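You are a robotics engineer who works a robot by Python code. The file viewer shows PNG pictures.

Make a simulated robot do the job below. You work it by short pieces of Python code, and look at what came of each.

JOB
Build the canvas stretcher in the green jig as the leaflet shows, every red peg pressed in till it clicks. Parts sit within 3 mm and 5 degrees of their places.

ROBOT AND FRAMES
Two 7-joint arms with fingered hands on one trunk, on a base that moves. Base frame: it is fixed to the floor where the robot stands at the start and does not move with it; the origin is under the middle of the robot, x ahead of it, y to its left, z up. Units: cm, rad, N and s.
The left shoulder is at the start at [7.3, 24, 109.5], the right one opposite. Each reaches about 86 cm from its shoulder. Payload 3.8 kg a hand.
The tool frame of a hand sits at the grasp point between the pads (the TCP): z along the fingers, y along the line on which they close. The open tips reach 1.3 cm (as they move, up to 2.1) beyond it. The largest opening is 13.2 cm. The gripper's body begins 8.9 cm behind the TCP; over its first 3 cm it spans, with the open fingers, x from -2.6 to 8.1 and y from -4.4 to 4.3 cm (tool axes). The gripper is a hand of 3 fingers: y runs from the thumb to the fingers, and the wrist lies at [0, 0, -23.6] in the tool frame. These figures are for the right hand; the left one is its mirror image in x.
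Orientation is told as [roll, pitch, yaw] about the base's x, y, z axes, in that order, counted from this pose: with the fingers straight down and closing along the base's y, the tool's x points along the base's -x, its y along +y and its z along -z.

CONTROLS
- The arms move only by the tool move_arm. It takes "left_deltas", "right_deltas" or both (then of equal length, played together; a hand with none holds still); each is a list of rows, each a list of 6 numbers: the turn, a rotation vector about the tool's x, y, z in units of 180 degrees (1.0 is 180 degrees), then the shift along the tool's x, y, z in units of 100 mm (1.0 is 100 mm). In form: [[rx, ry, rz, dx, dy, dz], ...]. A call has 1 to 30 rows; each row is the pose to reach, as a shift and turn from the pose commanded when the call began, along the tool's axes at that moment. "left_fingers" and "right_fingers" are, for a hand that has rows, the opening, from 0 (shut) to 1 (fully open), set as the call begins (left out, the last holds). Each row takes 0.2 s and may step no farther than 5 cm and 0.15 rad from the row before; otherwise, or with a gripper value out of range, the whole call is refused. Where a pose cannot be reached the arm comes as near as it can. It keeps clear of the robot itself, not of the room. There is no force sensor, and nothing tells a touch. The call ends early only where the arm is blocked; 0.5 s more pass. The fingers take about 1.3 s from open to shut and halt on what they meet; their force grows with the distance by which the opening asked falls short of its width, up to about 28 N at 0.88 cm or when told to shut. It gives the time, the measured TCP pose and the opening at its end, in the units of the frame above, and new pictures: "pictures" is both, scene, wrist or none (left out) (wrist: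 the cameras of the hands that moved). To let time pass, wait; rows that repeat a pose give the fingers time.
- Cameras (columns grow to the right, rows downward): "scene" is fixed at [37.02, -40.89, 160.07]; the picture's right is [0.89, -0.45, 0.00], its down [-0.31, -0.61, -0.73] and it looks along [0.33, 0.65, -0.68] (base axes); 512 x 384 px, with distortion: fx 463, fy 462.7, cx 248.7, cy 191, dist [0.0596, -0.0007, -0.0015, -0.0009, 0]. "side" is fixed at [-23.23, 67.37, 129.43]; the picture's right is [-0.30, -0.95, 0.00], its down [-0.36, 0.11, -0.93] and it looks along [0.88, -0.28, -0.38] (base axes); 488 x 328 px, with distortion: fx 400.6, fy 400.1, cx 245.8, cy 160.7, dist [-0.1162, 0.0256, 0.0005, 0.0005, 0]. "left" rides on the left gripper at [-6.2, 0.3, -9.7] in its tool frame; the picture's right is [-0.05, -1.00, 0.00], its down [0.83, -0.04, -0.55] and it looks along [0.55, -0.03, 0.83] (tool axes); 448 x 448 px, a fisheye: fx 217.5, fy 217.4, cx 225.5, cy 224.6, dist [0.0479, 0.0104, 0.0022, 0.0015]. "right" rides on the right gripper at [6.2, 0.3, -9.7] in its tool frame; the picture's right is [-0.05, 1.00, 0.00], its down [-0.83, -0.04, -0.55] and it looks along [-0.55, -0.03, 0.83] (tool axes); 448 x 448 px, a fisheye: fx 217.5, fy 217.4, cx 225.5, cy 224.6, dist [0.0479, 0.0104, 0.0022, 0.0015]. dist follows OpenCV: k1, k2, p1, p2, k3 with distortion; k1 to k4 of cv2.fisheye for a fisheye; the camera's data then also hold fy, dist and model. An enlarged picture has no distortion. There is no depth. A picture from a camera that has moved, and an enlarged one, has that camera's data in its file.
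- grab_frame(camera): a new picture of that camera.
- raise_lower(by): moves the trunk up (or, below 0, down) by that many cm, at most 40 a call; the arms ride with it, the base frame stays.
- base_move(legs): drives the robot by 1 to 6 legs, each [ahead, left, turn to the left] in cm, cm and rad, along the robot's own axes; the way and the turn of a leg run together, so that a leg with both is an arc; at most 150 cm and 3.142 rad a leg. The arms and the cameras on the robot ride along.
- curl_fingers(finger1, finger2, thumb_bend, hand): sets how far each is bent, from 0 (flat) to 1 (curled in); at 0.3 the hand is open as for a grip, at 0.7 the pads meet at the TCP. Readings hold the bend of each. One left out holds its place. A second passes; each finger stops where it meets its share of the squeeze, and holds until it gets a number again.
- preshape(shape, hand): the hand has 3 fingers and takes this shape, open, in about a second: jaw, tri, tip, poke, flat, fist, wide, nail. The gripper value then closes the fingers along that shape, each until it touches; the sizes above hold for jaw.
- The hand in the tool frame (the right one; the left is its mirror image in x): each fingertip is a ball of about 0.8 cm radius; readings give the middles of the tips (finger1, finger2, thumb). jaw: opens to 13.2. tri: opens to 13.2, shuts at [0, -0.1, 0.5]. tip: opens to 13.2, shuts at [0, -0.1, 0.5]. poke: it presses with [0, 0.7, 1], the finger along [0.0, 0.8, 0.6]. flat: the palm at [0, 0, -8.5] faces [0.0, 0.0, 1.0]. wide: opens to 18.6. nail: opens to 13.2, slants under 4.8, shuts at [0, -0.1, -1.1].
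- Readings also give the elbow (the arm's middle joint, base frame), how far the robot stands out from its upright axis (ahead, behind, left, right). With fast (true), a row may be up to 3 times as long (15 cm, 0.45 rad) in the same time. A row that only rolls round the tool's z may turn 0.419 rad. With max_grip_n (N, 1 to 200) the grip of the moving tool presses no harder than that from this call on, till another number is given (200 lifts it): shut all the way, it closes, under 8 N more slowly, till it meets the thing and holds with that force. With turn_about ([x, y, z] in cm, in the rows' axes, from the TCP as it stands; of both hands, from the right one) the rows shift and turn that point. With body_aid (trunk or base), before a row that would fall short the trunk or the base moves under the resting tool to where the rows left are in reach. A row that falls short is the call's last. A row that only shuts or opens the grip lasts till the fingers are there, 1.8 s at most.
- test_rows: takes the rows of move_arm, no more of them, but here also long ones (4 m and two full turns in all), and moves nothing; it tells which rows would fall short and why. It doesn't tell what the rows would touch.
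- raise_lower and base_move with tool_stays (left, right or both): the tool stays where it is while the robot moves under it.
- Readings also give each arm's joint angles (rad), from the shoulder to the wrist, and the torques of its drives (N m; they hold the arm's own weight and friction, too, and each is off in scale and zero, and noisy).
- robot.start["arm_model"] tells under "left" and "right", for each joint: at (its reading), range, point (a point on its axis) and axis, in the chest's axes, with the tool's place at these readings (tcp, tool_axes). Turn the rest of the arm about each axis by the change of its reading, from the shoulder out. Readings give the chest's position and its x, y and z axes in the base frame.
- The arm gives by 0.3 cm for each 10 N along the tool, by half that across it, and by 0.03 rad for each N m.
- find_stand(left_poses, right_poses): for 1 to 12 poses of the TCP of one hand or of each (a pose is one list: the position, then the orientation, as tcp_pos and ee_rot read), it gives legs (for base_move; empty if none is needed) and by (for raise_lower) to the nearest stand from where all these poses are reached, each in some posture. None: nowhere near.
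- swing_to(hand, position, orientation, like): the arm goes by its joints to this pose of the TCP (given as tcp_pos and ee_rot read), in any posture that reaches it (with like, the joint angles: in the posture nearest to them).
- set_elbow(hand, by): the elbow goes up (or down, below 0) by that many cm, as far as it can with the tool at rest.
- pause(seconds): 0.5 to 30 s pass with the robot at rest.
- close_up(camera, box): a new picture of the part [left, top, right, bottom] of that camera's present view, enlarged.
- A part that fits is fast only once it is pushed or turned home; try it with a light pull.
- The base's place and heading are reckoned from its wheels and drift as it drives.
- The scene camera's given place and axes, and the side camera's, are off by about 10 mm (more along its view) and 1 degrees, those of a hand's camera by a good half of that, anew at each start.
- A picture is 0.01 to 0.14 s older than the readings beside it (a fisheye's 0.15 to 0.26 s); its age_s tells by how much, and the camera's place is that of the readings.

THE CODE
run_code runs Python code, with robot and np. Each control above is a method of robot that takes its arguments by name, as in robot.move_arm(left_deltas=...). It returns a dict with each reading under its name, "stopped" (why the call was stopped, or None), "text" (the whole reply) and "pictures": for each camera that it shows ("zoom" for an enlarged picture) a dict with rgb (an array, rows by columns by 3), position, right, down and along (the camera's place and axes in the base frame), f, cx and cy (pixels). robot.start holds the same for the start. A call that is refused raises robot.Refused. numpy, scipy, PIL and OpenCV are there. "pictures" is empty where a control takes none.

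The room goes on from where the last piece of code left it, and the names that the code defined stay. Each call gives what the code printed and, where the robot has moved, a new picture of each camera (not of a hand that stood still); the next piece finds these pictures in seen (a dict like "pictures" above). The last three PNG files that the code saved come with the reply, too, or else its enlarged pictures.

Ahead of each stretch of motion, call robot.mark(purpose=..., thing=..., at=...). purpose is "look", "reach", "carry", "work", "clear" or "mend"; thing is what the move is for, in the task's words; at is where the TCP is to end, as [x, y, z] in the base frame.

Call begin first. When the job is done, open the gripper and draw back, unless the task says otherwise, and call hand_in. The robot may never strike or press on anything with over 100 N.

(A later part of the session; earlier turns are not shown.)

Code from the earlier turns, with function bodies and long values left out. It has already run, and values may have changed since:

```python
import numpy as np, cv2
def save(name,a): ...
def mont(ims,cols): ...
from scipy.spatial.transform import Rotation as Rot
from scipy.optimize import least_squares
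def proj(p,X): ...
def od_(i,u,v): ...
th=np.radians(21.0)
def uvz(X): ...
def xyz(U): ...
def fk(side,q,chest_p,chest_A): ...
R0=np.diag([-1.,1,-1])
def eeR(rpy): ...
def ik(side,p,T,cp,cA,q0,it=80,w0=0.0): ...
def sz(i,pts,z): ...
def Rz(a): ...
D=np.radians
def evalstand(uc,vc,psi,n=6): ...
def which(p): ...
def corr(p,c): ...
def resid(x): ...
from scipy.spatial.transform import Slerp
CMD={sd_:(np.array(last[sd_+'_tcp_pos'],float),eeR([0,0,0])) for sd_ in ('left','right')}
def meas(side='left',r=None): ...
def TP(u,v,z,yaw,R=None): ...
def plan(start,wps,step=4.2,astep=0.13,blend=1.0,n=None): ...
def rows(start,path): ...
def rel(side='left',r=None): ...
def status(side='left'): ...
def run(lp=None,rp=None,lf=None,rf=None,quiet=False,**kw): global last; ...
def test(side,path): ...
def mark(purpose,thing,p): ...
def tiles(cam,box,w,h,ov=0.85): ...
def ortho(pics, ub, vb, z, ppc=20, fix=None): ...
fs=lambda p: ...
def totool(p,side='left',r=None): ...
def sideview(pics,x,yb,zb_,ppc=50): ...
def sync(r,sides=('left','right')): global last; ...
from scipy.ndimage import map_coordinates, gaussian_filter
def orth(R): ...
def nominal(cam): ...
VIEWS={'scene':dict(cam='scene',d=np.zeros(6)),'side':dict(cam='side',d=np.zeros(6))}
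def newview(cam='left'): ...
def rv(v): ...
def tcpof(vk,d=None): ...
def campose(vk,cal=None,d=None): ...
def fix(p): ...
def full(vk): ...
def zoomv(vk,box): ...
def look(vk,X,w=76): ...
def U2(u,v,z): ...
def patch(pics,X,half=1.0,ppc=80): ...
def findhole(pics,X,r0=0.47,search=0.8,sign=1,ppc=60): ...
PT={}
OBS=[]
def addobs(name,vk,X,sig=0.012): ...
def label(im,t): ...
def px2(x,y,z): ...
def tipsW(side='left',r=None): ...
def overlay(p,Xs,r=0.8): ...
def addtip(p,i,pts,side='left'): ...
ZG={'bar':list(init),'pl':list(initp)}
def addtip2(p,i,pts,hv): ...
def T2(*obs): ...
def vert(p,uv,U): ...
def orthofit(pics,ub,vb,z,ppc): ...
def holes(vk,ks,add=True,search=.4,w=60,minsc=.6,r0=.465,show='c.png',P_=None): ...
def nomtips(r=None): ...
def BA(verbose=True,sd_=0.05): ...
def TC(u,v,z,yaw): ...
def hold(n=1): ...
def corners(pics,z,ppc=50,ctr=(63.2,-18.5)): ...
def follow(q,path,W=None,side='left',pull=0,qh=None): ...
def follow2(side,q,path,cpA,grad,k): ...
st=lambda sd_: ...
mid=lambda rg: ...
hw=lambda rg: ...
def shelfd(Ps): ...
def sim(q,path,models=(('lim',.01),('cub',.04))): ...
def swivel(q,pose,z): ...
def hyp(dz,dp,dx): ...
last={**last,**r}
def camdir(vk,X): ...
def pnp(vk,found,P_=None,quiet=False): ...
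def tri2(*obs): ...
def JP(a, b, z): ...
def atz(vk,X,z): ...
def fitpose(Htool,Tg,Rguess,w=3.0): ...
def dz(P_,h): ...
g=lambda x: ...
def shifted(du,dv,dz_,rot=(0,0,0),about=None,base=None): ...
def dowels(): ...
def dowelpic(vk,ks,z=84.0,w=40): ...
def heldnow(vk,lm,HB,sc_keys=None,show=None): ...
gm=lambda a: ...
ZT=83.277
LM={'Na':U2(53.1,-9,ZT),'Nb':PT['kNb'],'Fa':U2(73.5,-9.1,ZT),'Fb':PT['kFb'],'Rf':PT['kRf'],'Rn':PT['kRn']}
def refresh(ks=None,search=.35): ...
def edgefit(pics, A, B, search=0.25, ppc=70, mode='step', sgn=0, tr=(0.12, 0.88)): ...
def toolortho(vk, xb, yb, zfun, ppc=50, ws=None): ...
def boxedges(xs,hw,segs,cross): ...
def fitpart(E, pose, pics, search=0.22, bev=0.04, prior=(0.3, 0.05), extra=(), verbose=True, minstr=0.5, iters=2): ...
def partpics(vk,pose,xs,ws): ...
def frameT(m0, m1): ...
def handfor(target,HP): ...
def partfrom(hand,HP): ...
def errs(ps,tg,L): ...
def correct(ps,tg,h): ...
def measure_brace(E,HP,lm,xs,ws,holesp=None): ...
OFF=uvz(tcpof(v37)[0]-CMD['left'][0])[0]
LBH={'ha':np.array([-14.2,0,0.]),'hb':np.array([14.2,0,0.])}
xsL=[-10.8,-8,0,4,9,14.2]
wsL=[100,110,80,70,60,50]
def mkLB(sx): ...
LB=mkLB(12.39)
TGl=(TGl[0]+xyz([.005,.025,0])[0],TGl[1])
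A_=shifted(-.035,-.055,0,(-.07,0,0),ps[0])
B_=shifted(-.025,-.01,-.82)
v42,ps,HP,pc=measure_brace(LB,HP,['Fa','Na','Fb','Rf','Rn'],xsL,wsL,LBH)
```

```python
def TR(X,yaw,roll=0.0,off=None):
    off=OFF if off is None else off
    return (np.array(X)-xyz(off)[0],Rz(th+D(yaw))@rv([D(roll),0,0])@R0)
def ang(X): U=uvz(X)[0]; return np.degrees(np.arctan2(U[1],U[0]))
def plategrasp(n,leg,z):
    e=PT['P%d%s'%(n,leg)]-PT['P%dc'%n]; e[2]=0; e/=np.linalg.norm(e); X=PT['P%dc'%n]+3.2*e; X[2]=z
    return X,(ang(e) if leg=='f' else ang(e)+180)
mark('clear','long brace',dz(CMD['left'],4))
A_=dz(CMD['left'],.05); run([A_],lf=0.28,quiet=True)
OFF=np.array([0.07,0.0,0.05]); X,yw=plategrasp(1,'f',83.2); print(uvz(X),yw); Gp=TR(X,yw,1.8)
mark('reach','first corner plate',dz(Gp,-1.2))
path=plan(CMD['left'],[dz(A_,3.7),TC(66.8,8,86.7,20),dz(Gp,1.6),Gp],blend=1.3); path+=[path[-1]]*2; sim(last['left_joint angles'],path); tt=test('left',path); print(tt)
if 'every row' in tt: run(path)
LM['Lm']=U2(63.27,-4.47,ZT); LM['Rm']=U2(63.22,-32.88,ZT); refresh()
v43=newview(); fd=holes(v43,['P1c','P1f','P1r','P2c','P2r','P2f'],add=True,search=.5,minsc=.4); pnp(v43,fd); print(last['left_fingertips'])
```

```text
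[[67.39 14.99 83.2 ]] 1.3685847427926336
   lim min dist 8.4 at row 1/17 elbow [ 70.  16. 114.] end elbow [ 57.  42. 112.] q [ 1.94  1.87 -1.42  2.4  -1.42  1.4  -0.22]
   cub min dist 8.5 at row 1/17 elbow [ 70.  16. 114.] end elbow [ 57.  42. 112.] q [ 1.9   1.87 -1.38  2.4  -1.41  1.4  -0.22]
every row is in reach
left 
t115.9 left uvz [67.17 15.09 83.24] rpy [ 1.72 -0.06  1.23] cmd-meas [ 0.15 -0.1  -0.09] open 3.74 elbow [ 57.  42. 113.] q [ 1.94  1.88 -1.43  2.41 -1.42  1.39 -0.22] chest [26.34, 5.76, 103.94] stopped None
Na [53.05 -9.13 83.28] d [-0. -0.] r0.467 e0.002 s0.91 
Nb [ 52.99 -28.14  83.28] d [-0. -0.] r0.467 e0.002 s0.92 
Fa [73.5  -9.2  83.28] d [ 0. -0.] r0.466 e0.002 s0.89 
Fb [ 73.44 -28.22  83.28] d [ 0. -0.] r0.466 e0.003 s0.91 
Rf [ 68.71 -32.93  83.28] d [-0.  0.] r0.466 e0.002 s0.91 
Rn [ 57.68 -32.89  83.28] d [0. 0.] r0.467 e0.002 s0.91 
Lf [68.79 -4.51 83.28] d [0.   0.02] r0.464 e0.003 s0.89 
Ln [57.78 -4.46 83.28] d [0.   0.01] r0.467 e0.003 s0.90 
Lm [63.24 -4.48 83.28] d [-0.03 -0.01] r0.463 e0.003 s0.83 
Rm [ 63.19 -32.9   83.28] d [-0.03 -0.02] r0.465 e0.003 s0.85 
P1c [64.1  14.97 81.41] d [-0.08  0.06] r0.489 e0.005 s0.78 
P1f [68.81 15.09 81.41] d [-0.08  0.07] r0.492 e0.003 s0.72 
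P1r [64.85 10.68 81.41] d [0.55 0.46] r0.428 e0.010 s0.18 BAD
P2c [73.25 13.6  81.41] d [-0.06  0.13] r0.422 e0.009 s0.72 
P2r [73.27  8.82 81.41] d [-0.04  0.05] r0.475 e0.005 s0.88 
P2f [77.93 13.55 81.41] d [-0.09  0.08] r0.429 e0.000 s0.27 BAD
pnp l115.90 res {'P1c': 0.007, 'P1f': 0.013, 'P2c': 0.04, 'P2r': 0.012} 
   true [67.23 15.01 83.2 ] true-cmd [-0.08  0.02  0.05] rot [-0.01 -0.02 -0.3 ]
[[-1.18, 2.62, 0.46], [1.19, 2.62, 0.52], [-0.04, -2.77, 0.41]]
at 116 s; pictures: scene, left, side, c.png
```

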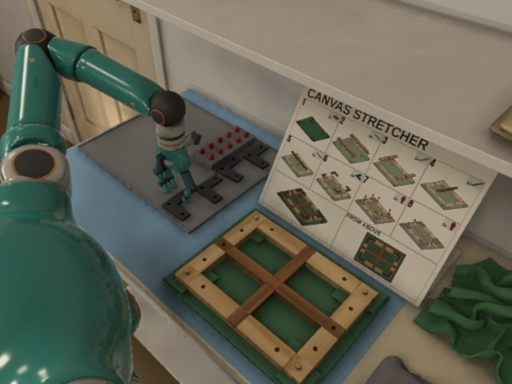

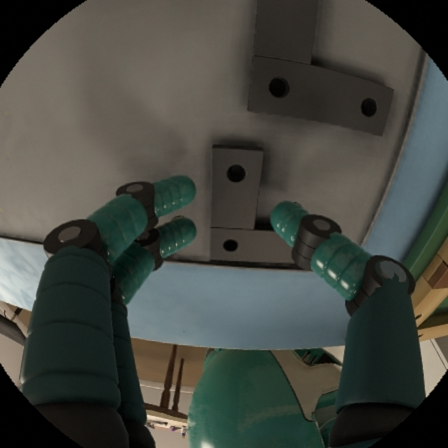

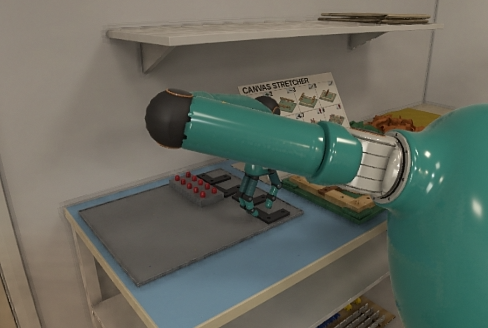

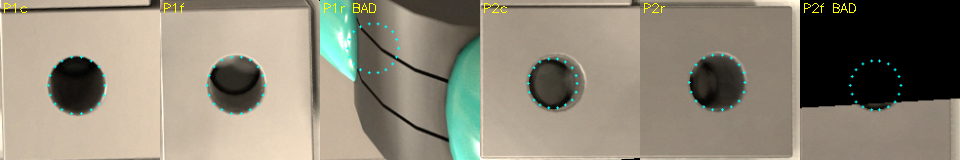

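```python
OBS[:]=[o for o in OBS if not(o['v']==v43 and o['n']=='P2c')]
VIEWS[v43]['d']=np.zeros(6); fd=holes(v43,['P1c','P1f','P2r'],add=False,search=.3,minsc=.4,r0=.48,show=None); pnp(v43,fd)
OFF=uvz(tcpof(v43)[0]-CMD['left'][0])[0]; OFF[2]=.09
X,yw=plategrasp(1,'f',81.92)
run(plan(CMD['left'],[TR(X,yw+.1,1.8)],n=4),quiet=True)
run(hold(4),lf=0); print(last['left_fingertips'])
v44=newview(); zs_=look('scene',CMD['left'][0],44); zz=look(v44,tipsW(),150); zd_=look('side',CMD['left'][0],44); save('a.png',mont([gm(zs_['rgb']),gm(zz['rgb']),gm(zd_['rgb'])],3))
```

```text
P1c [64.1  14.97 81.41] d [-0.08  0.06] r0.490 e0.005 s0.88 
P1f [68.81 15.09 81.41] d [-0.08  0.07] r0.492 e0.003 s0.79 
P2r [73.27  8.82 81.41] d [-0.04  0.05] r0.476 e0.005 s0.83 
pnp l115.90 res {'P1c': 0.002, 'P1f': 0.008, 'P2r': 0.008} 
   true [67.23 15.02 83.2 ] true-cmd [-0.09  0.03  0.05] rot [-0.07 -0.04 -0.2 ]
t118.8 left uvz [67.49 14.99 82.29] rpy [ 1.6  -0.4   1.12] cmd-meas [-0.02 -0.03 -0.46] open 1.9 elbow [ 58.  42. 112.] q [ 1.92  1.87 -1.44  2.4  -1.45  1.37 -0.22] chest [26.3, 5.72, 103.94] stopped None
[[-1.18, 1.03, 0.4], [1.16, 1.16, 0.28], [0.04, -1.54, 0.11]]
at 119 s; pictures: scene, left, side, a.png
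```

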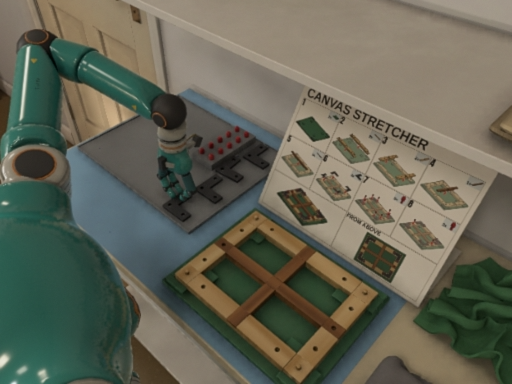

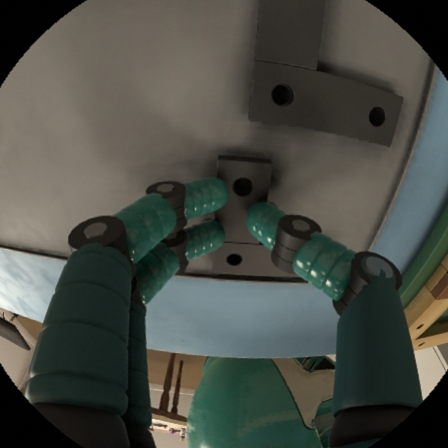

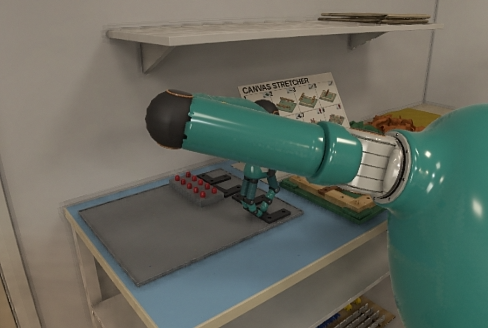

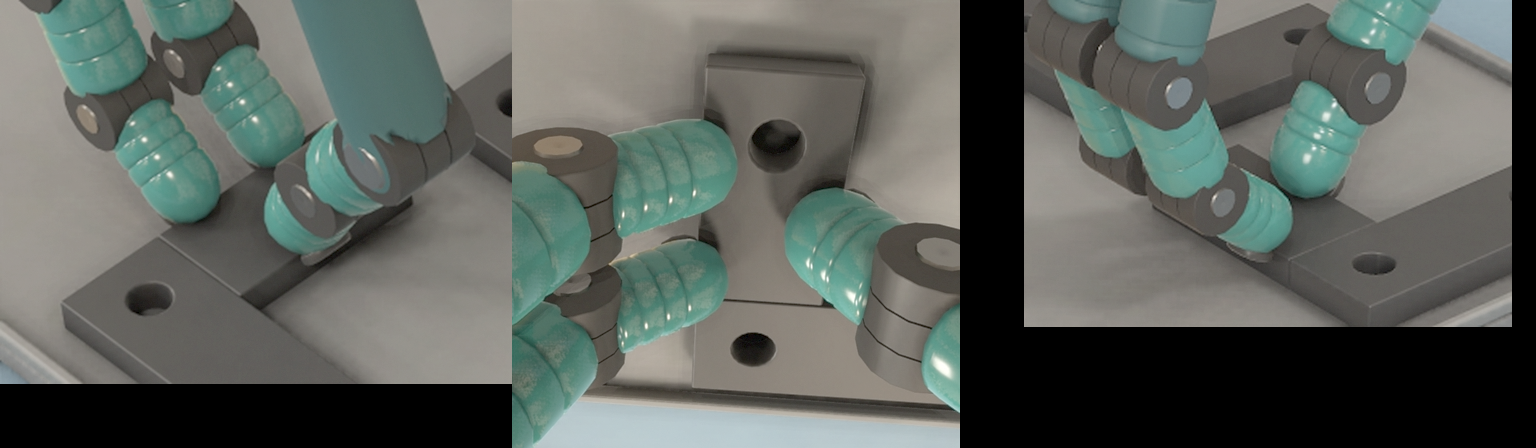

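```python
mark('mend','first corner plate',CMD['left'])
G0=CMD['left']; run([dz(G0,.45),dz(G0,.45),dz(G0,.3),dz(G0,.25)],lf=0.27); print(last['left_fingertips'])
f=holes('scene',['P1c','P1f','P1r'],add=False,search=.5,r0=.475,show=None)
v45=newview(); f2=holes(v45,['P1c','P1f','P2r'],add=False,search=.5,minsc=.4,r0=.485,show=None)
zs_=look('scene',CMD['left'][0],44); zd_=look('side',CMD['left'][0],44); save('a.png',mont([gm(zs_['rgb']),gm(zd_['rgb'])],3))
```

```text
t120.1 left uvz [67.37 15.07 82.57] rpy [ 1.32 -0.4   1.29] cmd-meas [ 0.1  -0.11 -0.49] open 3.64 elbow [ 57.  42. 113.] q [ 1.92  1.88 -1.43  2.4  -1.44  1.37 -0.23] chest [26.29, 5.75, 103.94] stopped None
[[-1.2, 2.6, 0.51], [1.21, 2.59, 0.54], [0.08, -2.73, 0.33]]
P1c [64.7  14.42 81.41] d [ 0.51 -0.49] r0.444 e0.016 s0.15 BAD
P1f [68.41 14.48 81.41] d [-0.48 -0.54] r0.438 e0.012 s0.25 BAD
P1r [64.06 10.44 81.41] d [-0.24  0.22] r0.500 e0.016 s0.03 BAD
P1c [63.82 14.59 81.41] d [-0.36 -0.32] r0.464 e0.015 s0.07 BAD
P1f [68.54 14.84 81.41] d [-0.35 -0.18] r0.435 e0.014 s0.07 BAD
P2r [73.18  8.63 81.41] d [-0.13 -0.13] r0.478 e0.003 s0.87
at 120 s; pictures: scene, left, side, a.png
```

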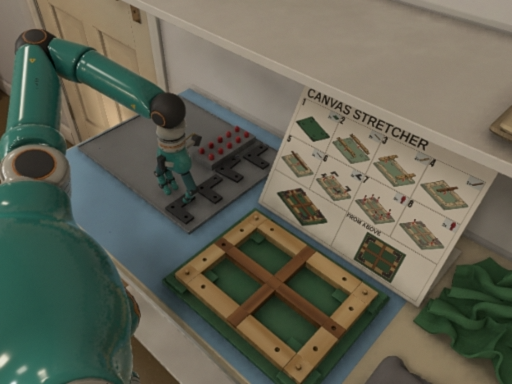

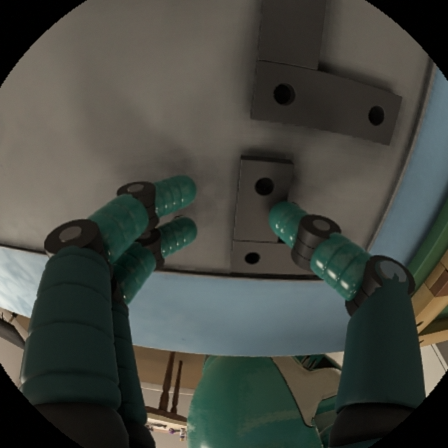

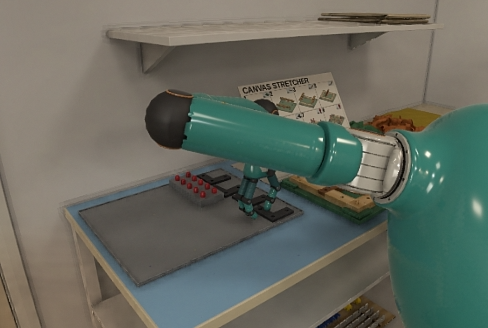

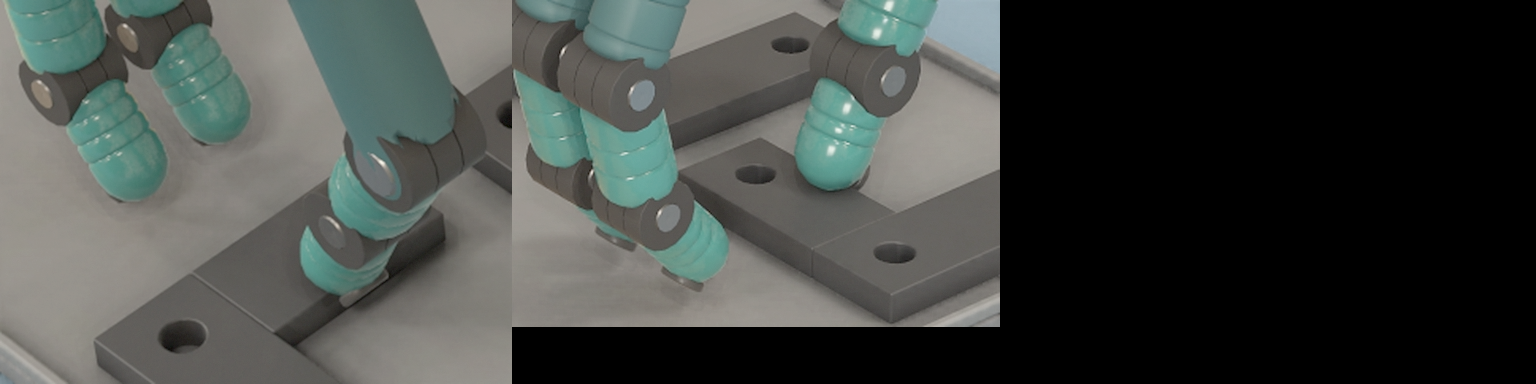

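```python
A_=shifted(0,-1.2,1.9,(-1.8,0,0)); run([dz(CMD['left'],.9)]+plan(dz(CMD['left'],.9),[A_],n=2),quiet=True)
r=robot.preshape(shape='nail',hand='left'); last={**last,**r}; print(last['left_fingertips'],last['left_opening'])
run(hold(1),lf=0.275); print(last['left_fingertips'],last['left_bend'])
H0={k:PT[k]+xyz([0,-1.25,0])[0] for k in ('P1c','P1f','P1r')}
f=holes('scene',list(H0),P_=H0,add=False,search=.6,r0=.475,show=None)
v46=newview(); f2=holes(v46,list(H0),P_=H0,add=False,search=.6,minsc=.4,r0=.485,show=None)
zs_=look('scene',CMD['left'][0],50); zd_=look('side',CMD['left'][0],50); zz=look(v46,tipsW(),150); save('a.png',mont([gm(zs_['rgb']),gm(zd_['rgb']),gm(zz['rgb'])],3))
```

```text
[[-1.26, 7.18, 0.55], [1.3, 7.2, 0.63], [-0.03, -7.26, 0.44]] 13.12
t124.8 left uvz [67.6  13.79 83.99] rpy [ 0.11 -0.17  1.35] cmd-meas [-0.12 -0.03 -0.01] open 3.66 elbow [ 58.  42. 113.] q [ 1.95  1.86 -1.4   2.39 -1.39  1.39 -0.21] chest [26.35, 5.76, 103.94] stopped None
[[-1.21, 2.56, -1.04], [1.23, 2.58, -1.12], [0.04, -2.75, -1.26]] [0.64, 0.64, 0.46]
P1c [64.26 12.89 81.41] d [ 0.07 -0.77] r0.467 e0.004 s0.37 BAD
P1f [68.67 13.1  81.41] d [-0.22 -0.68] r0.477 e0.021 s0.19 BAD
P1r [64.2   8.18 81.41] d [-0.11 -0.78] r0.467 e0.005 s0.36 BAD
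P1c [64.29 12.85 81.41] d [ 0.1  -0.81] r0.484 e0.005 s0.20 BAD
P1f [68.83 13.08 81.41] d [-0.06 -0.7 ] r0.524 e0.013 s0.13 BAD
P1r [64.37  8.39 81.41] d [ 0.06 -0.58] r0.477 e0.009 s0.17 BAD
at 125 s; pictures: scene, left, side, a.png
```

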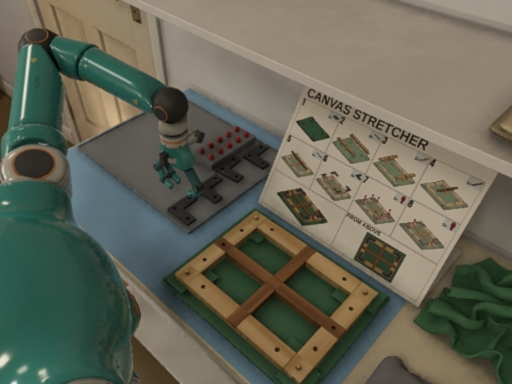

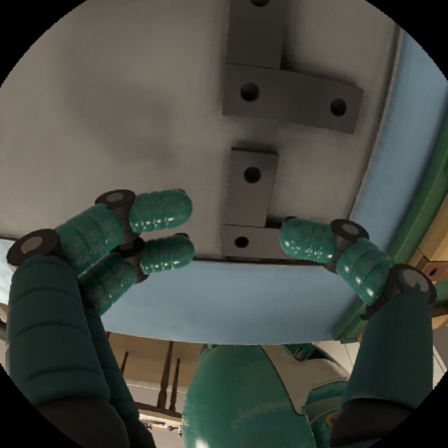

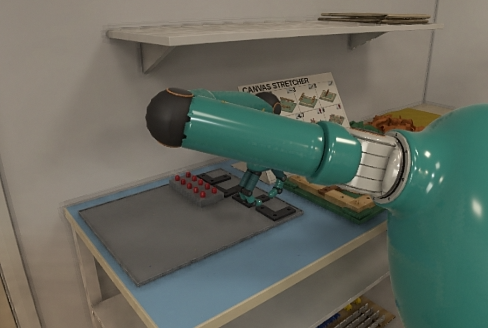

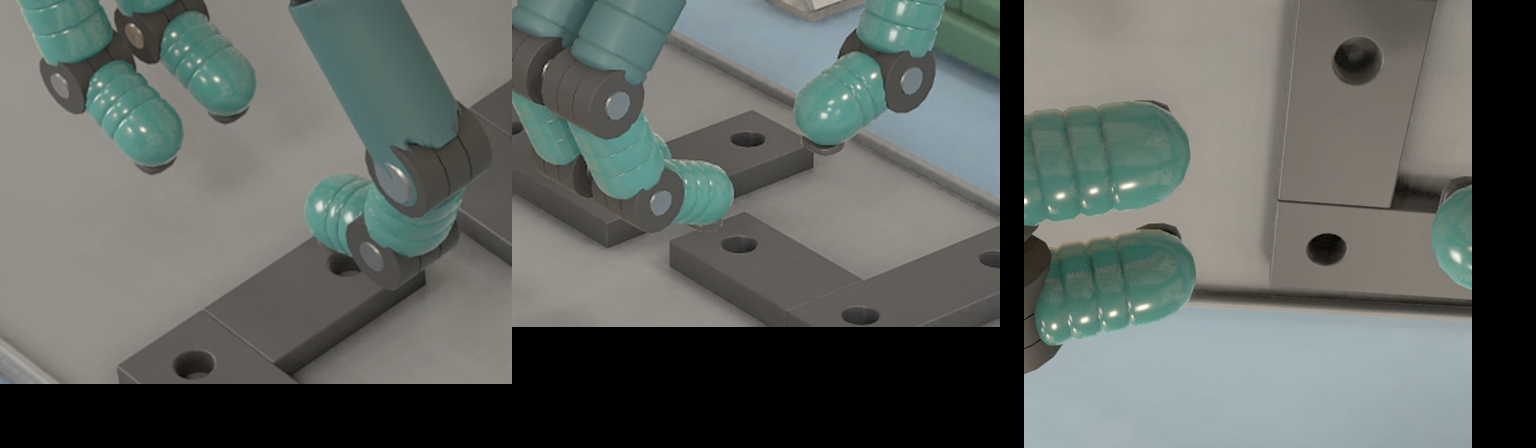

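```python
H0={'P1c':U2(64.26,12.89,81.41),'P1r':U2(64.2,8.18,81.41),'P1f':U2(68.97,12.83,81.41)}
f=holes('scene',['P1c','P1r'],P_=H0,add=False,search=.3,r0=.475,show=None)
e=f['P1c']-f['P1r']; f['P1f']=f['P1c']+np.cross(e,[0,0,1.])
OBS[:]=[dict(o,n=o['n']+'_old') if o['n'] in f else o for o in OBS]
for k in f: PT[k+'_old']=PT[k]; PT[k]=f[k]; ZG['pl'].append(k+'_old')
VIEWS[v46]['d']=np.zeros(6); fd=holes(v46,['P1c','P1f','P2r','P2c'],add=False,search=.3,minsc=.4,r0=.485,show='b.png'); pnp(v46,fd)
OFF=uvz(tcpof(v46)[0]-CMD['left'][0])[0]; OFF[2]=.08
X,yw=plategrasp(1,'f',80.47); Gp=TR(X,yw,1.5)
mark('reach','first corner plate',Gp)
run(plan(CMD['left'],[dz(Gp,1.6),Gp],step=1.0,blend=.5))
run(hold(5),lf=0,max_grip_n=8); print(last['left_fingertips'])
v47=newview(); zs_=look('scene',CMD['left'][0]+[0,0,1],44); zz=look(v47,tipsW(),170); zd_=look('side',CMD['left'][0]+[0,0,1],44); save('a.png',mont([gm(zs_['rgb']),gm(zz['rgb']),gm(zd_['rgb'])],3))
```

```text
P1c [64.25 12.87 81.41] d [-0.01 -0.02] r0.470 e0.004 s0.79 
P1r [64.19  8.17 81.41] d [-0.01 -0.01] r0.472 e0.005 s0.79 
P1c [64.29 12.85 81.41] d [ 0.03 -0.02] r0.488 e0.005 s0.87 
P1f [68.98 12.78 81.41] d [ 0.03 -0.02] r0.491 e0.004 s0.80 
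P2r [73.35  8.68 81.41] d [ 0.03 -0.08] r0.476 e0.006 s0.78 
P2c [73.35 13.44 81.41] d [ 0.04 -0.03] r0.446 e0.009 s0.75 
pnp l124.80 res {'P1c': 0.007, 'P1f': 0.007, 'P2r': 0.022, 'P2c': 0.013} 
   true [67.56 13.81 83.96] true-cmd [ 0.09  0.06 -0.02] rot [ 0.14 -0.06 -0.03]
t126.3 left uvz [67.39 12.84 80.51] rpy [ 1.43  0.   -0.6 ] cmd-meas [-0.02 -0.07 -0.12] open 3.64 elbow [ 60.  40. 112.] q [ 1.99  1.78 -1.55  2.4  -1.5   1.33 -0.17] chest [26.31, 5.82, 103.8] stopped None
t128.3 left uvz [67.38 12.84 80.55] rpy [ 1.43  0.   -0.6 ] cmd-meas [-0.01 -0.07 -0.16] open 2.04 elbow [ 60.  40. 112.] q [ 1.99  1.78 -1.55  2.4  -1.5   1.33 -0.17] chest [26.3, 5.82, 103.8] stopped None
[[-1.18, 1.68, -1.13], [1.21, 1.72, -1.11], [0.04, -2.12, -1.14]]
at 128 s; pictures: scene, left, side, b.png, a.png
```

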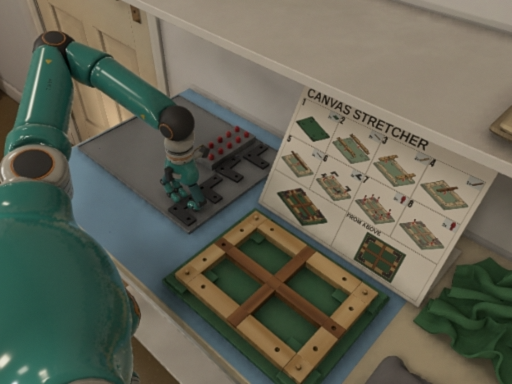

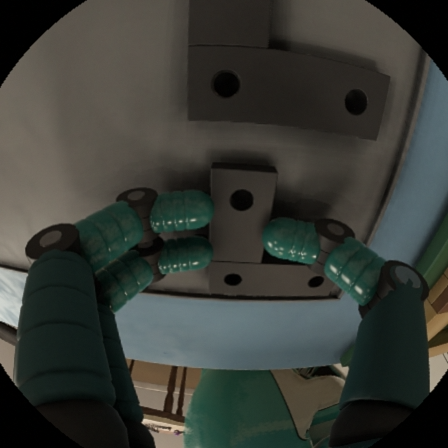

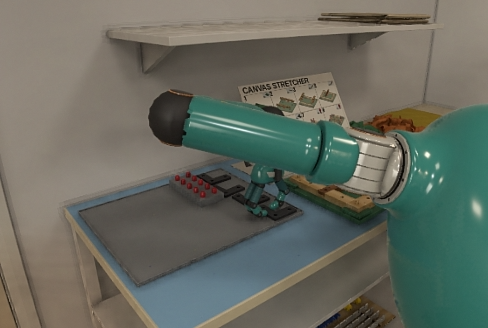

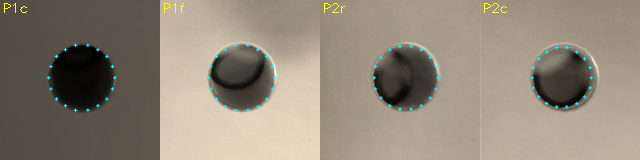

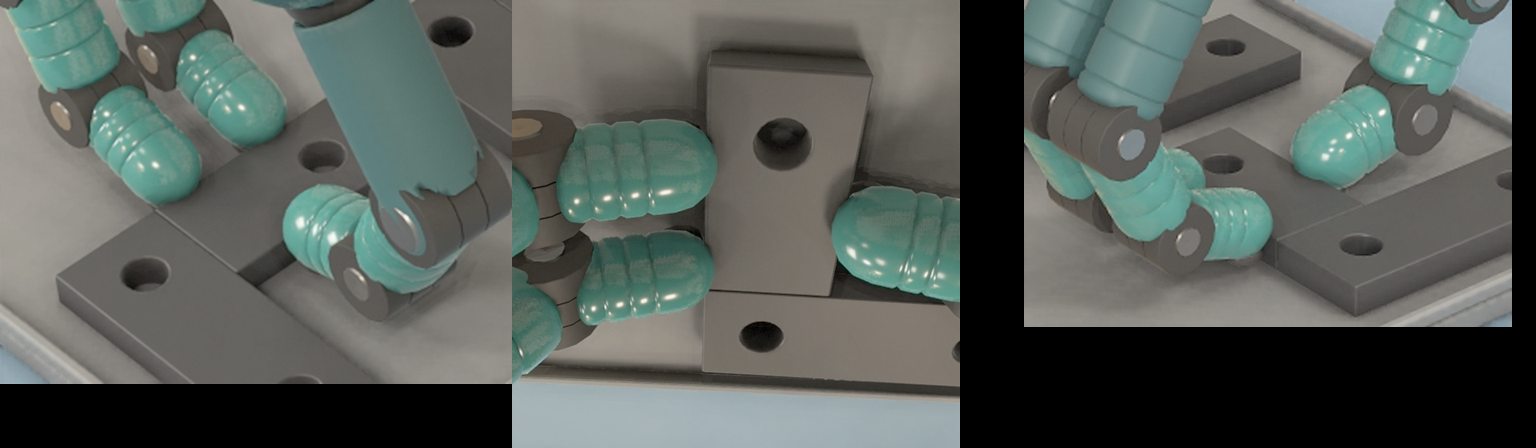

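```python
mark('carry','first corner plate',TP(53,-29.6,83.2,90))
G0=CMD['left']; run([dz(G0,.4),dz(G0,1.2),dz(G0,2.0),dz(G0,2.8),dz(G0,3.2)]); print(last['left_fingertips'])
v48=newview(); zs_=look('scene',CMD['left'][0]+[0,0,1],54); zz=look(v48,tipsW(),200); zd_=look('side',CMD['left'][0]+[0,0,1],54); save('a.png',mont([gm(zs_['rgb']),gm(zz['rgb']),gm(zd_['rgb'])],3))
```

```text
t129.7 left uvz [67.38 12.89 83.63] rpy [ 1.43 -0.11 -0.6 ] cmd-meas [-0.02 -0.12 -0.04] open 1.84 elbow [ 59.  41. 112.] q [ 2.04  1.81 -1.49  2.39 -1.41  1.41 -0.19] chest [26.31, 5.82, 103.8] stopped None
[[-1.13, 1.62, -1.12], [1.22, 1.58, -1.1], [0.04, -2.12, -1.14]]
at 130 s; pictures: scene, left, side, a.png
```

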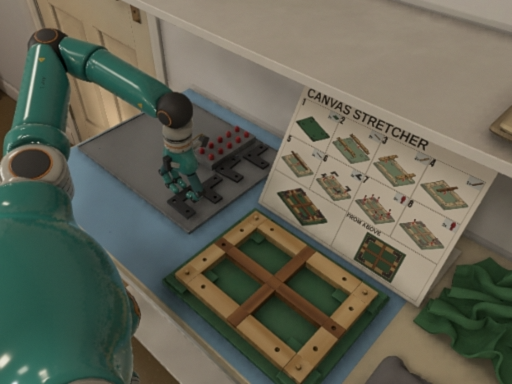

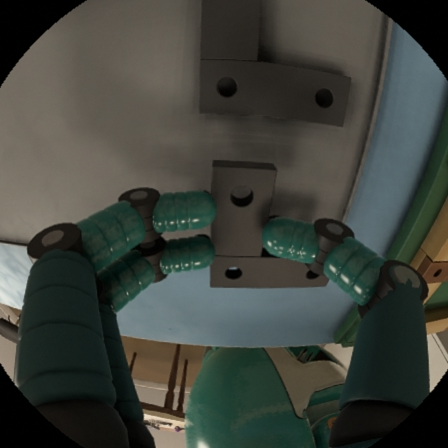

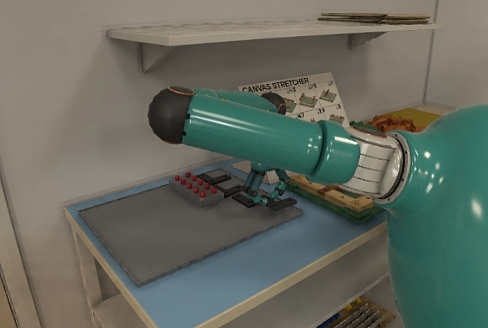

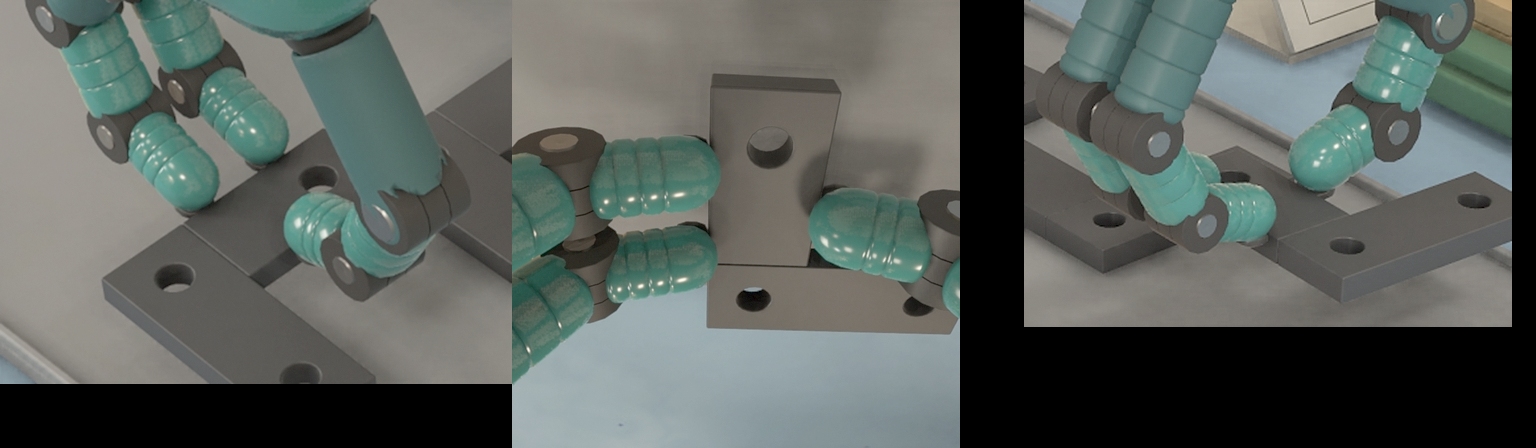

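```python
def findhole2(pics,X,r0=0.48,search=0.5,ppc=60,rtol=.025):
    half=search+r0+0.4; im=patch(pics,X,half,ppc); g=np.log(gaussian_filter(im.astype(float).mean(2),1.3)+8)
    gy,gx=np.gradient(g); a=np.linspace(0,2*np.pi,72,endpoint=False); ca,sa=np.cos(a),np.sin(a)
    s_=np.percentile(np.hypot(gx,gy),93)+1e-6; best=None
    for rr in np.array([.95,1,1.05])*r0*ppc:
        sc_=np.zeros_like(g)
        for c_,s2 in zip(ca[::2],sa[::2]):
            v=np.tanh((gx*c_+gy*s2)/s_); sc_+=np.roll(np.maximum(v,-.5*v),(-int(round(rr*s2)),-int(round(rr*c_))),(0,1))
        m=int((r0+.35)*ppc); sub=sc_[m:-m,m:-m]; i=np.unravel_index(sub.argmax(),sub.shape)
        if best is None or sub.max()/36>best[0]: best=(sub.max()/36,i[1]+m,i[0]+m,rr)
    _,cx,cy,rr=best
    for it in range(2):
        t=rr+np.linspace(-.05,.05,21)*ppc; pr=map_coordinates(g,[cy+sa[:,None]*t,cx+ca[:,None]*t],order=1)
        d=np.gradient(np.exp(pr),axis=1); d=np.maximum(d,-.5*d); w=np.maximum(d-0.5*d.max(1,keepdims=True),0)+1e-9; te=(w*t).sum(1)/w.sum(1); st=np.minimum(d.max(1)/np.median(d.max(1)),1)
        ex,ey=cx+ca*te,cy+sa*te
        f=least_squares(lambda x:np.r_[(np.hypot(ex-x[0],ey-x[1])-x[2])*st,(x[2]-r0*ppc)/(rtol*ppc)],[cx,cy,rr],loss='cauchy',f_scale=.6); cx,cy,rr=f.x
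    c=uvz(X)[0]; Xn=U2(c[0]+half-cy/ppc,c[1]+half-cx/ppc,c[2]); vis=gm(im)
    for x,y in zip(cx+ca[::4]*rr,cy+sa[::4]*rr): cv2.circle(vis,(int(round(x)),int(round(y))),1,(0,255,255),-1)
    return Xn,rr/ppc,float(np.median(np.abs(f.fun))/ppc),best[0],cv2.resize(vis,(160,160))
VIS=[]
def holes2(vk,H0,search=.4,r0=.48,minsc=.55,w=64,quiet=False):
    out={}
    for k,X0 in H0.items():
        q=full(vk); uv=proj(q,X0)[0]; H,W=q['rgb'].shape[:2]
        if not(-5<uv[0]<W+5 and -5<uv[1]<H+5): continue
        X,rr,e,sc_,im=findhole2([look(vk,X0,w)],X0,r0,search); ok=sc_>minsc and e<.012
        if ok: out[k]=X
        VIS.append(label(im,vk[:1]+' '+k+('' if ok else ' BAD')))
        if not quiet: print(vk,k,uvz(X)[0],'d',(uvz(X)-uvz(X0))[0,:2],'r%.3f e%.3f s%.2f'%(rr,e,sc_),'' if ok else 'BAD')
    return out
def showvis(name='c.png'):
    if VIS: save(name,mont(VIS,min(8,len(VIS))))
    VIS.clear()
PLH={'c':np.zeros(3),'f':np.array([4.7,0,0]),'r':np.array([0,-4.7,0])}
def fitholes(model,pose,obs,prior=(.4,.06)):
    t0,Rr=pose
    def f(x):
        R=rv(x[:3])@Rr; t=t0+x[3:]; r=[]
        for vk,k,X in obs:
            o=campose(vk)[0]; d=(X-o)/np.linalg.norm(X-o); r+=list(np.cross(t+R@model[k]-o,d)/.012)
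        return np.r_[r,x[:3]/prior[1],x[3:]/prior[0]]
    so=least_squares(f,np.zeros(6),loss='soft_l1'); t=t0+so.x[3:]; R=rv(so.x[:3])@Rr; sg=np.sqrt(np.diag(np.linalg.inv(so.jac.T@so.jac)))
    print('plate',uvz(t)[0],'rot',Rot.from_matrix(Rz(-th)@R).as_euler('xyz',degrees=True),'+-',sg[3:],np.degrees(sg[:3]),'res',(np.linalg.norm(so.fun[:-6].reshape(-1,3),axis=1)*.012).round(3))
    return t,R
def measure_plate(vk,HP,search=.45):
    t,T=tcpof(vk); p0=partfrom((t,T),HP); H0={k:p0[0]+p0[1]@v for k,v in PLH.items()}
    ob=[(vk,k,X) for k,X in holes2(vk,H0,search,.485).items()]+[('scene',k,X) for k,X in holes2('scene',H0,search,.47).items()]
    ps=fitholes(PLH,p0,ob); HPn=(T.T@(ps[0]-t),T.T@ps[1]); print('  in hand',HPn[0],Rot.from_matrix(HPn[1]@HP[1].T).as_rotvec(degrees=True))
    return ps,HPn
fd=holes2(v48,{k:PT[k] for k in ('P2c','P2r')}); pnp(v48,fd)
t,T=tcpof(v48); p0=(t+xyz([-3.15,-.15,.45])[0],Rz(th+D(-.6))); HP=(T.T@(p0[0]-t),T.T@p0[1])
ps,HP=measure_plate(v48,HP,.6); showvis()
print(uvz(t+np.array(last['left_fingertips'])@T.T))
```

```text
l129.70 P2c [73.26 13.46 81.41] d [-0.05 -0.  ] r0.446 e0.004 s0.82 
l129.70 P2r [73.27  8.74 81.41] d [-0.05 -0.03] r0.477 e0.005 s0.96 
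pnp l129.70 res {'P2c': 0.003, 'P2r': 0.004} 
   true [67.44 12.9  83.6 ] true-cmd [0.07 0.13 0.01] rot [-0.03 -0.06  0.1 ]
l129.70 c [64.25 12.69 84.05] d [-0.04 -0.06] r0.480 e0.006 s0.83 
l129.70 f [68.89 12.61 84.05] d [-0.09 -0.08] r0.508 e0.002 s0.54 BAD
l129.70 r [64.35  8.11 84.05] d [0.11 0.07] r0.451 e0.002 s0.58 
scene c [64.25 12.65 84.05] d [-0.04 -0.1 ] r0.479 e0.008 s0.77 
scene f [69.06 12.72 84.05] d [0.07 0.02] r0.474 e0.006 s0.67 
scene r [64.11  7.83 84.05] d [-0.13 -0.22] r0.477 e0.005 s0.77 
plate [64.26 12.68 84.04] rot [ 2.06 -1.93 -1.02] +- [0.01 0.01 0.02] [0.25 0.45 0.21] res [0.02 0.03 0.02 0.01 0.03]
  in hand [ 3.17 -0.24 -0.45] [-2.06 -1.94  0.34]
[[68.59 14.47 84.76]
 [66.24 14.46 84.74]
 [67.37 10.75 84.68]]
at 130 s; pictures: c.png
```

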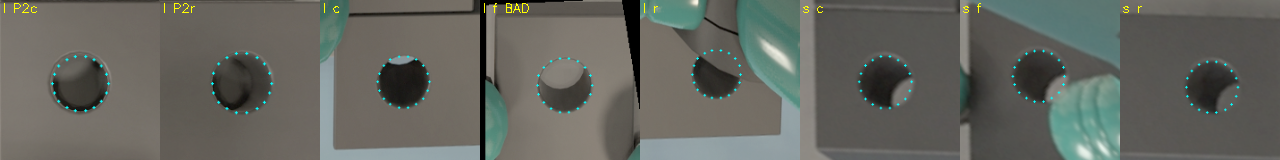

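```python
def mkPL(h,L):
    E=[]
    def add(A,B,o,n=2):
        A=np.array(A+(0.,));B=np.array(B+(0.,))
        for i in range(n): E.append(dict(A=A+(B-A)*i/n,B=A+(B-A)*(i+1)/n,out=np.array(o+(0.,)),mode='step'))
    add((-h,h),(L,h),(0,1),4); add((-h,-L),(-h,h),(-1,0),4); add((L,-h),(L,h),(1,0),2); add((-h,-L),(h,-L),(0,-1),2); add((h,-h),(L,-h),(0,-1),3); add((h,-L),(h,-h),(1,0),3)
    return E
e=PT['P2f']-PT['P2c']; pP2=(PT['P2c'],Rz(np.arctan2(e[1],e[0])))
pc2={v48:[look(v48,pP2[0]+pP2[1]@np.array(x),120) for x in ([0,0,0],[0,-2.4,0],[0,-4.7,0],[2,0,0])],'scene':[look('scene',pP2[0]+pP2[1]@np.array([2,-2,0]),64)]}
for h,L in ((1.25,5.95),(1.3,6.0)): fitpart(mkPL(h,L),pP2,pc2,search=.15,bev=.03)
im=gm(ortho(pc2[v48],(70,77),(6,16),81.41,80,fix)); save('a.png',im)
```

```text
l129.70 y+1@-1:0.00 y+1@1:-0.04 y+1@2:-0.06 x-1.2:-0.03 x-1.2:-0.02 x-1.2:0.00 x-1.2:-0.07 y-1@-1:-0.01 y-1@0:0.00 y-1@1:-0.05 y-1@3:0.01 x1.2:-0.01 x1.2:-0.01 x1.2:-0.05
scene y+1@1:0.01 y+1@2:0.00 y+1@4:0.00 x6.0:0.00 x6.0:-0.01 x1.2:0.02 x1.2:0.01 x1.2:-0.01
part at [73.34 13.5  81.42] rot [-1.32 -0.39 -0.41] +- [0.01 0.01 0.03] [0.32 0.42 0.15] extra 
l129.70 y+1@-1:0.03 y+1@1:-0.01 y+1@2:-0.02 x-1.3:-0.00 x-1.3:0.01 x-1.3:0.04 x-1.3:-0.02 y-1@-1:-0.01 y-1@0:0.00 y-1@1:-0.00 y-1@3:0.06 x1.3:0.04 x1.3:0.04 x1.3:-0.01
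scene y+1@1:0.00 y+1@2:0.00 y+1@4:0.00 x6.0:-0.00 x6.0:-0.00 x1.3:0.00 x1.3:0.00 x1.3:-0.02
part at [73.34 13.48 81.36] rot [-0.74 -0.4  -0.22] +- [0.01 0.01 0.02] [0.21 0.33 0.15] extra
at 130 s; pictures: a.png
```

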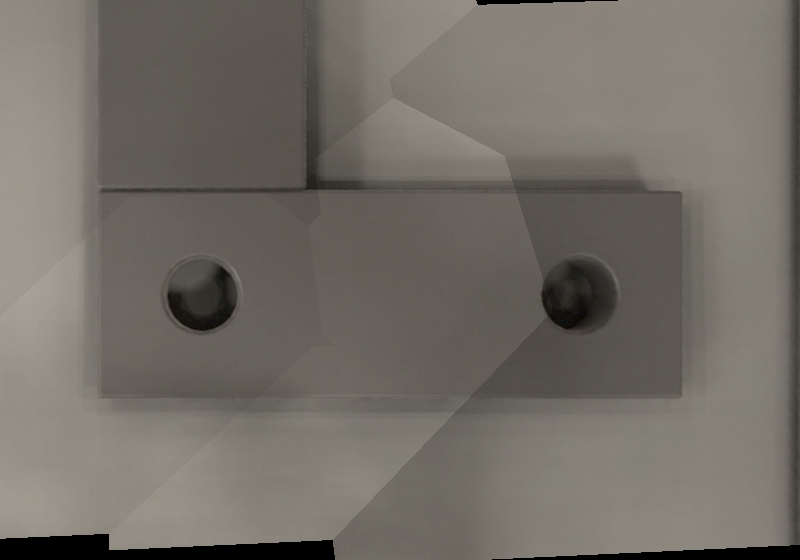

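```python
PL=mkPL(1.3,6.0)
def platetarget(cn):
    DW=dowels(); f_,r_={'NL':('Ln','Na'),'NR':('Nb','Rn'),'FR':('Rf','Fb'),'FL':('Fa','Lf')}[cn]
    Tg=np.array([DW[cn],LM[f_],LM[r_]])[:,:2]; M=np.array([PLH[k] for k in 'cfr'])[:,:2]
    a0=Tg-Tg.mean(0); m0=M-M.mean(0); a=np.arctan2((m0[:,0]*a0[:,1]-m0[:,1]*a0[:,0]).sum(),(m0*a0).sum()); R=Rz(a)
    t=np.r_[Tg.mean(0)-R[:2,:2]@M.mean(0),ZT+.8]; print(cn,'fit rest',(M@R[:2,:2].T+t[:2]-Tg).round(3).tolist(),uvz(t)[0],np.degrees(a-th)); return t,R
def measure_plate(vk,HP,search=.35,edges=True):
    t,T=tcpof(vk); p0=partfrom((t,T),HP); H0={k:p0[0]+p0[1]@v for k,v in PLH.items()}
    ob=[(vk,k,X) for k,X in holes2(vk,H0,search,.485,minsc=.6).items()]+[('scene',k,X) for k,X in holes2('scene',H0,search,.47,minsc=.65).items()]
    ps=fitholes(PLH,p0,ob,prior=(.25,.03))
    if edges:
        pc={vk:[look(vk,ps[0]+ps[1]@np.array(x),110) for x in ([0,0,0],[0,-4,0],[4.5,0,0],[2,0,0])],'scene':[look('scene',ps[0]+ps[1]@np.array([2,-2,0]),64)]}
        ps=fitpart(PL,ps,pc,search=.12,bev=.03,extra=[(w,PLH[k],X) for w,k,X in ob],minstr=.8,prior=(.2,.02))
    HPn=(T.T@(ps[0]-t),T.T@ps[1]); print('  in hand',HPn[0],Rot.from_matrix(HPn[1]@HP[1].T).as_rotvec(degrees=True))
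    return ps,HPn
def perr(ps,tg):
    print('  errors',{k:uvz(ps[0]+ps[1]@v-tg[0]-tg[1]@v)[0].round(2).tolist() for k,v in PLH.items()},'rot',Rz(-th)@Rot.from_matrix(ps[1]@tg[1].T).as_rotvec(degrees=True))
ps,HP=measure_plate(v48,HP); VIS.clear()
TGp=platetarget('NR'); g0=handfor(TGp,HP); goal=(g0[0]-xyz([0,0.03,0.05])[0],g0[1]); print(uvz(goal[0]),Rot.from_matrix(Rz(-th)@goal[1]@R0.T).as_euler('xyz',degrees=True))
mark('carry','first corner plate',goal)
def raised(P_,z): return (np.r_[P_[0][:2],z],P_[1])
def between(A,B,f,U=None):
    R=Slerp([0,1],Rot.from_matrix([A[1],B[1]]))(f).as_matrix(); return ((A[0]*(1-f)+B[0]*f) if U is None else U2(*U),R)
S_=CMD['left']
path=plan(S_,[raised(S_,85.8),between(S_,goal,.35,(65,-1,86.3)),raised(goal,86.3),dz(goal,1.1)],blend=1.2,step=3.2,astep=.11); path+=[path[-1]]*3; sim(last['left_joint angles'],path); tt=test('left',path); print(tt,len(path))
if 'every row' in tt: run(path)
print(last['left_fingertips'])
v49=newview(); fd=holes(v49,['Rn','Rm','Rf','Fb'],add=False,search=.4,minsc=.5,show=None); pnp(v49,fd)
ps,HP=measure_plate(v49,HP); perr(ps,TGp); showvis()
save('a.png',gm(look('scene',TGp[0]+TGp[1]@[2,-2,0],64)['rgb']))
```

```text
l129.70 c [64.25 12.69 84.04] d [-0.02  0.01] r0.480 e0.006 s0.87 
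l129.70 f [68.97 12.63 84.2 ] d [0.01 0.03] r0.498 e0.002 s0.80 
l129.70 r [64.16  8.   83.87] d [-0.03  0.02] r0.461 e0.002 s0.58 BAD
scene c [64.26 12.65 84.04] d [-0.01 -0.02] r0.480 e0.007 s0.83 
scene f [68.95 12.59 84.2 ] d [-0.01 -0.  ] r0.468 e0.007 s0.71 
scene r [64.21  7.97 83.87] d [ 0.02 -0.01] r0.477 e0.005 s0.79 
plate [64.26 12.67 84.04] rot [ 2.15 -1.7  -0.64] +- [0.01 0.01 0.02] [0.27 0.35 0.12] res [0.02 0.01 0.01 0.01 0.  ]
l129.70 y+1@-1:-0.02 y+1@2:-0.00 y+1@4:0.01 x-1.3:0.01 x-1.3:-0.00 x-1.3:-0.01 x-1.3:-0.01 y-1@-1:0.02 y-1@0:-0.01 y-1@1:0.04 y-1@3:0.00 y-1@4:0.00
scene y+1@-1:0.01 y+1@1:0.01 y+1@2:0.02 y+1@4:0.02 x6.0:0.03 x1.3:-0.01 x1.3:-0.01 x1.3:-0.02
part at [64.26 12.67 84.03] rot [ 1.71 -1.62 -0.59] +- [0.01 0.01 0.01] [0.15 0.2  0.08] extra 0.02355615087446683
  in hand [ 3.17 -0.25 -0.44] [ 0.35  0.33 -0.41]
NR fit rest [[-0.001, -0.01], [0.014, 0.0], [-0.013, 0.009]] [ 52.97 -32.85  84.08] 89.5908223497453
[[ 52.75 -29.71  83.5 ]] [-0.25  1.55 89.49]
   lim min dist 8.8 at row 11/21 elbow [ 70.  10. 113.] end elbow [ 65.  -2. 113.] q [ 2.37  0.36 -1.49  1.61 -1.33  1.37  2.09]
   cub min dist 9.1 at row 11/21 elbow [ 70.  10. 113.] end elbow [ 65.  -2. 112.] q [ 2.36  0.36 -1.48  1.61 -1.34  1.38  2.09]
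every row is in reach
left  21
t134.0 left uvz [ 52.73 -29.65  84.64] rpy [-0.06  1.72 89.41] cmd-meas [ 0.02 -0.07 -0.04] open 1.69 elbow [ 65.  -2. 113.] q [ 2.38  0.36 -1.51  1.62 -1.32  1.35  2.08] chest [26.34, 5.87, 103.99] stopped None
[[-1.13, 1.62, -1.12], [1.22, 1.58, -1.1], [0.05, -2.12, -1.08]]
Rn [ 57.22 -32.58  83.28] d [-0.46  0.31] r0.496 e0.012 s0.10 BAD
Rm [ 63.24 -32.78  83.28] d [0.05 0.12] r0.455 e0.002 s0.46 BAD
Rf [ 68.76 -32.8   83.28] d [0.05 0.13] r0.460 e0.007 s0.91 
Fb [ 73.91 -27.75  83.28] d [0.47 0.46] r0.428 e0.000 s0.00 BAD
pnp l134.00 res {'Rf': 0.004} 
   true [ 52.7  -29.76  84.62] true-cmd [-0.05 -0.05  0.02] rot [-0.11  0.16 -0.14]
l134.00 c [ 52.9  -32.91  85.15] d [-0.01  0.01] r0.480 e0.007 s0.91 
l134.00 f [ 52.97 -28.18  85.14] d [0.01 0.05] r0.478 e0.006 s0.75 
l134.00 r [ 57.58 -32.8   85.14] d [-0.03  0.17] r0.508 e0.005 s0.47 BAD
scene c [ 52.93 -32.95  85.15] d [ 0.01 -0.02] r0.467 e0.004 s0.92 
scene f [ 52.85 -28.63  85.14] d [-0.11 -0.4 ] r0.417 e0.006 s0.36 BAD
scene r [ 57.57 -33.03  85.14] d [-0.04 -0.06] r0.464 e0.005 s0.84 
plate [ 52.91 -32.94  85.13] rot [ 0.9   1.44 89.17] +- [0.01 0.01 0.02] [0.44 0.43 0.18] res [0.01 0.   0.02 0.  ]
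l134.00 y+1@-1:-0.01 y+1@1:0.07 y+1@2:-0.01 y+1@4:-0.01 x-1.3:0.01 x-1.3:0.01 x-1.3:0.01 x-1.3:0.00 y-1@-1:0.01 y-1@1:0.01 y-1@3:-0.02 y-1@4:-0.02
scene x6.0:-0.00 y-1@-1:-0.03 y-1@0:-0.02 y-1@1:-0.02 y-1@3:0.05 x1.3:0.01 x1.3:0.01 x1.3:0.01
part at [ 52.93 -32.94  85.12] rot [ 1.63  1.11 89.31] +- [0.01 0.   0.01] [0.22 0.18 0.11] extra 0.020549047255178365
  in hand [ 3.19 -0.27 -0.41] [-1.48  1.    0.11]
  errors {'c': [-0.04, -0.09, 1.05], 'f': [-0.01, -0.1, 0.95], 'r': [-0.04, -0.12, 0.91]} rot [-1.1   1.65 -0.29]
at 134 s; pictures: scene, left, side, c.png, a.png
```

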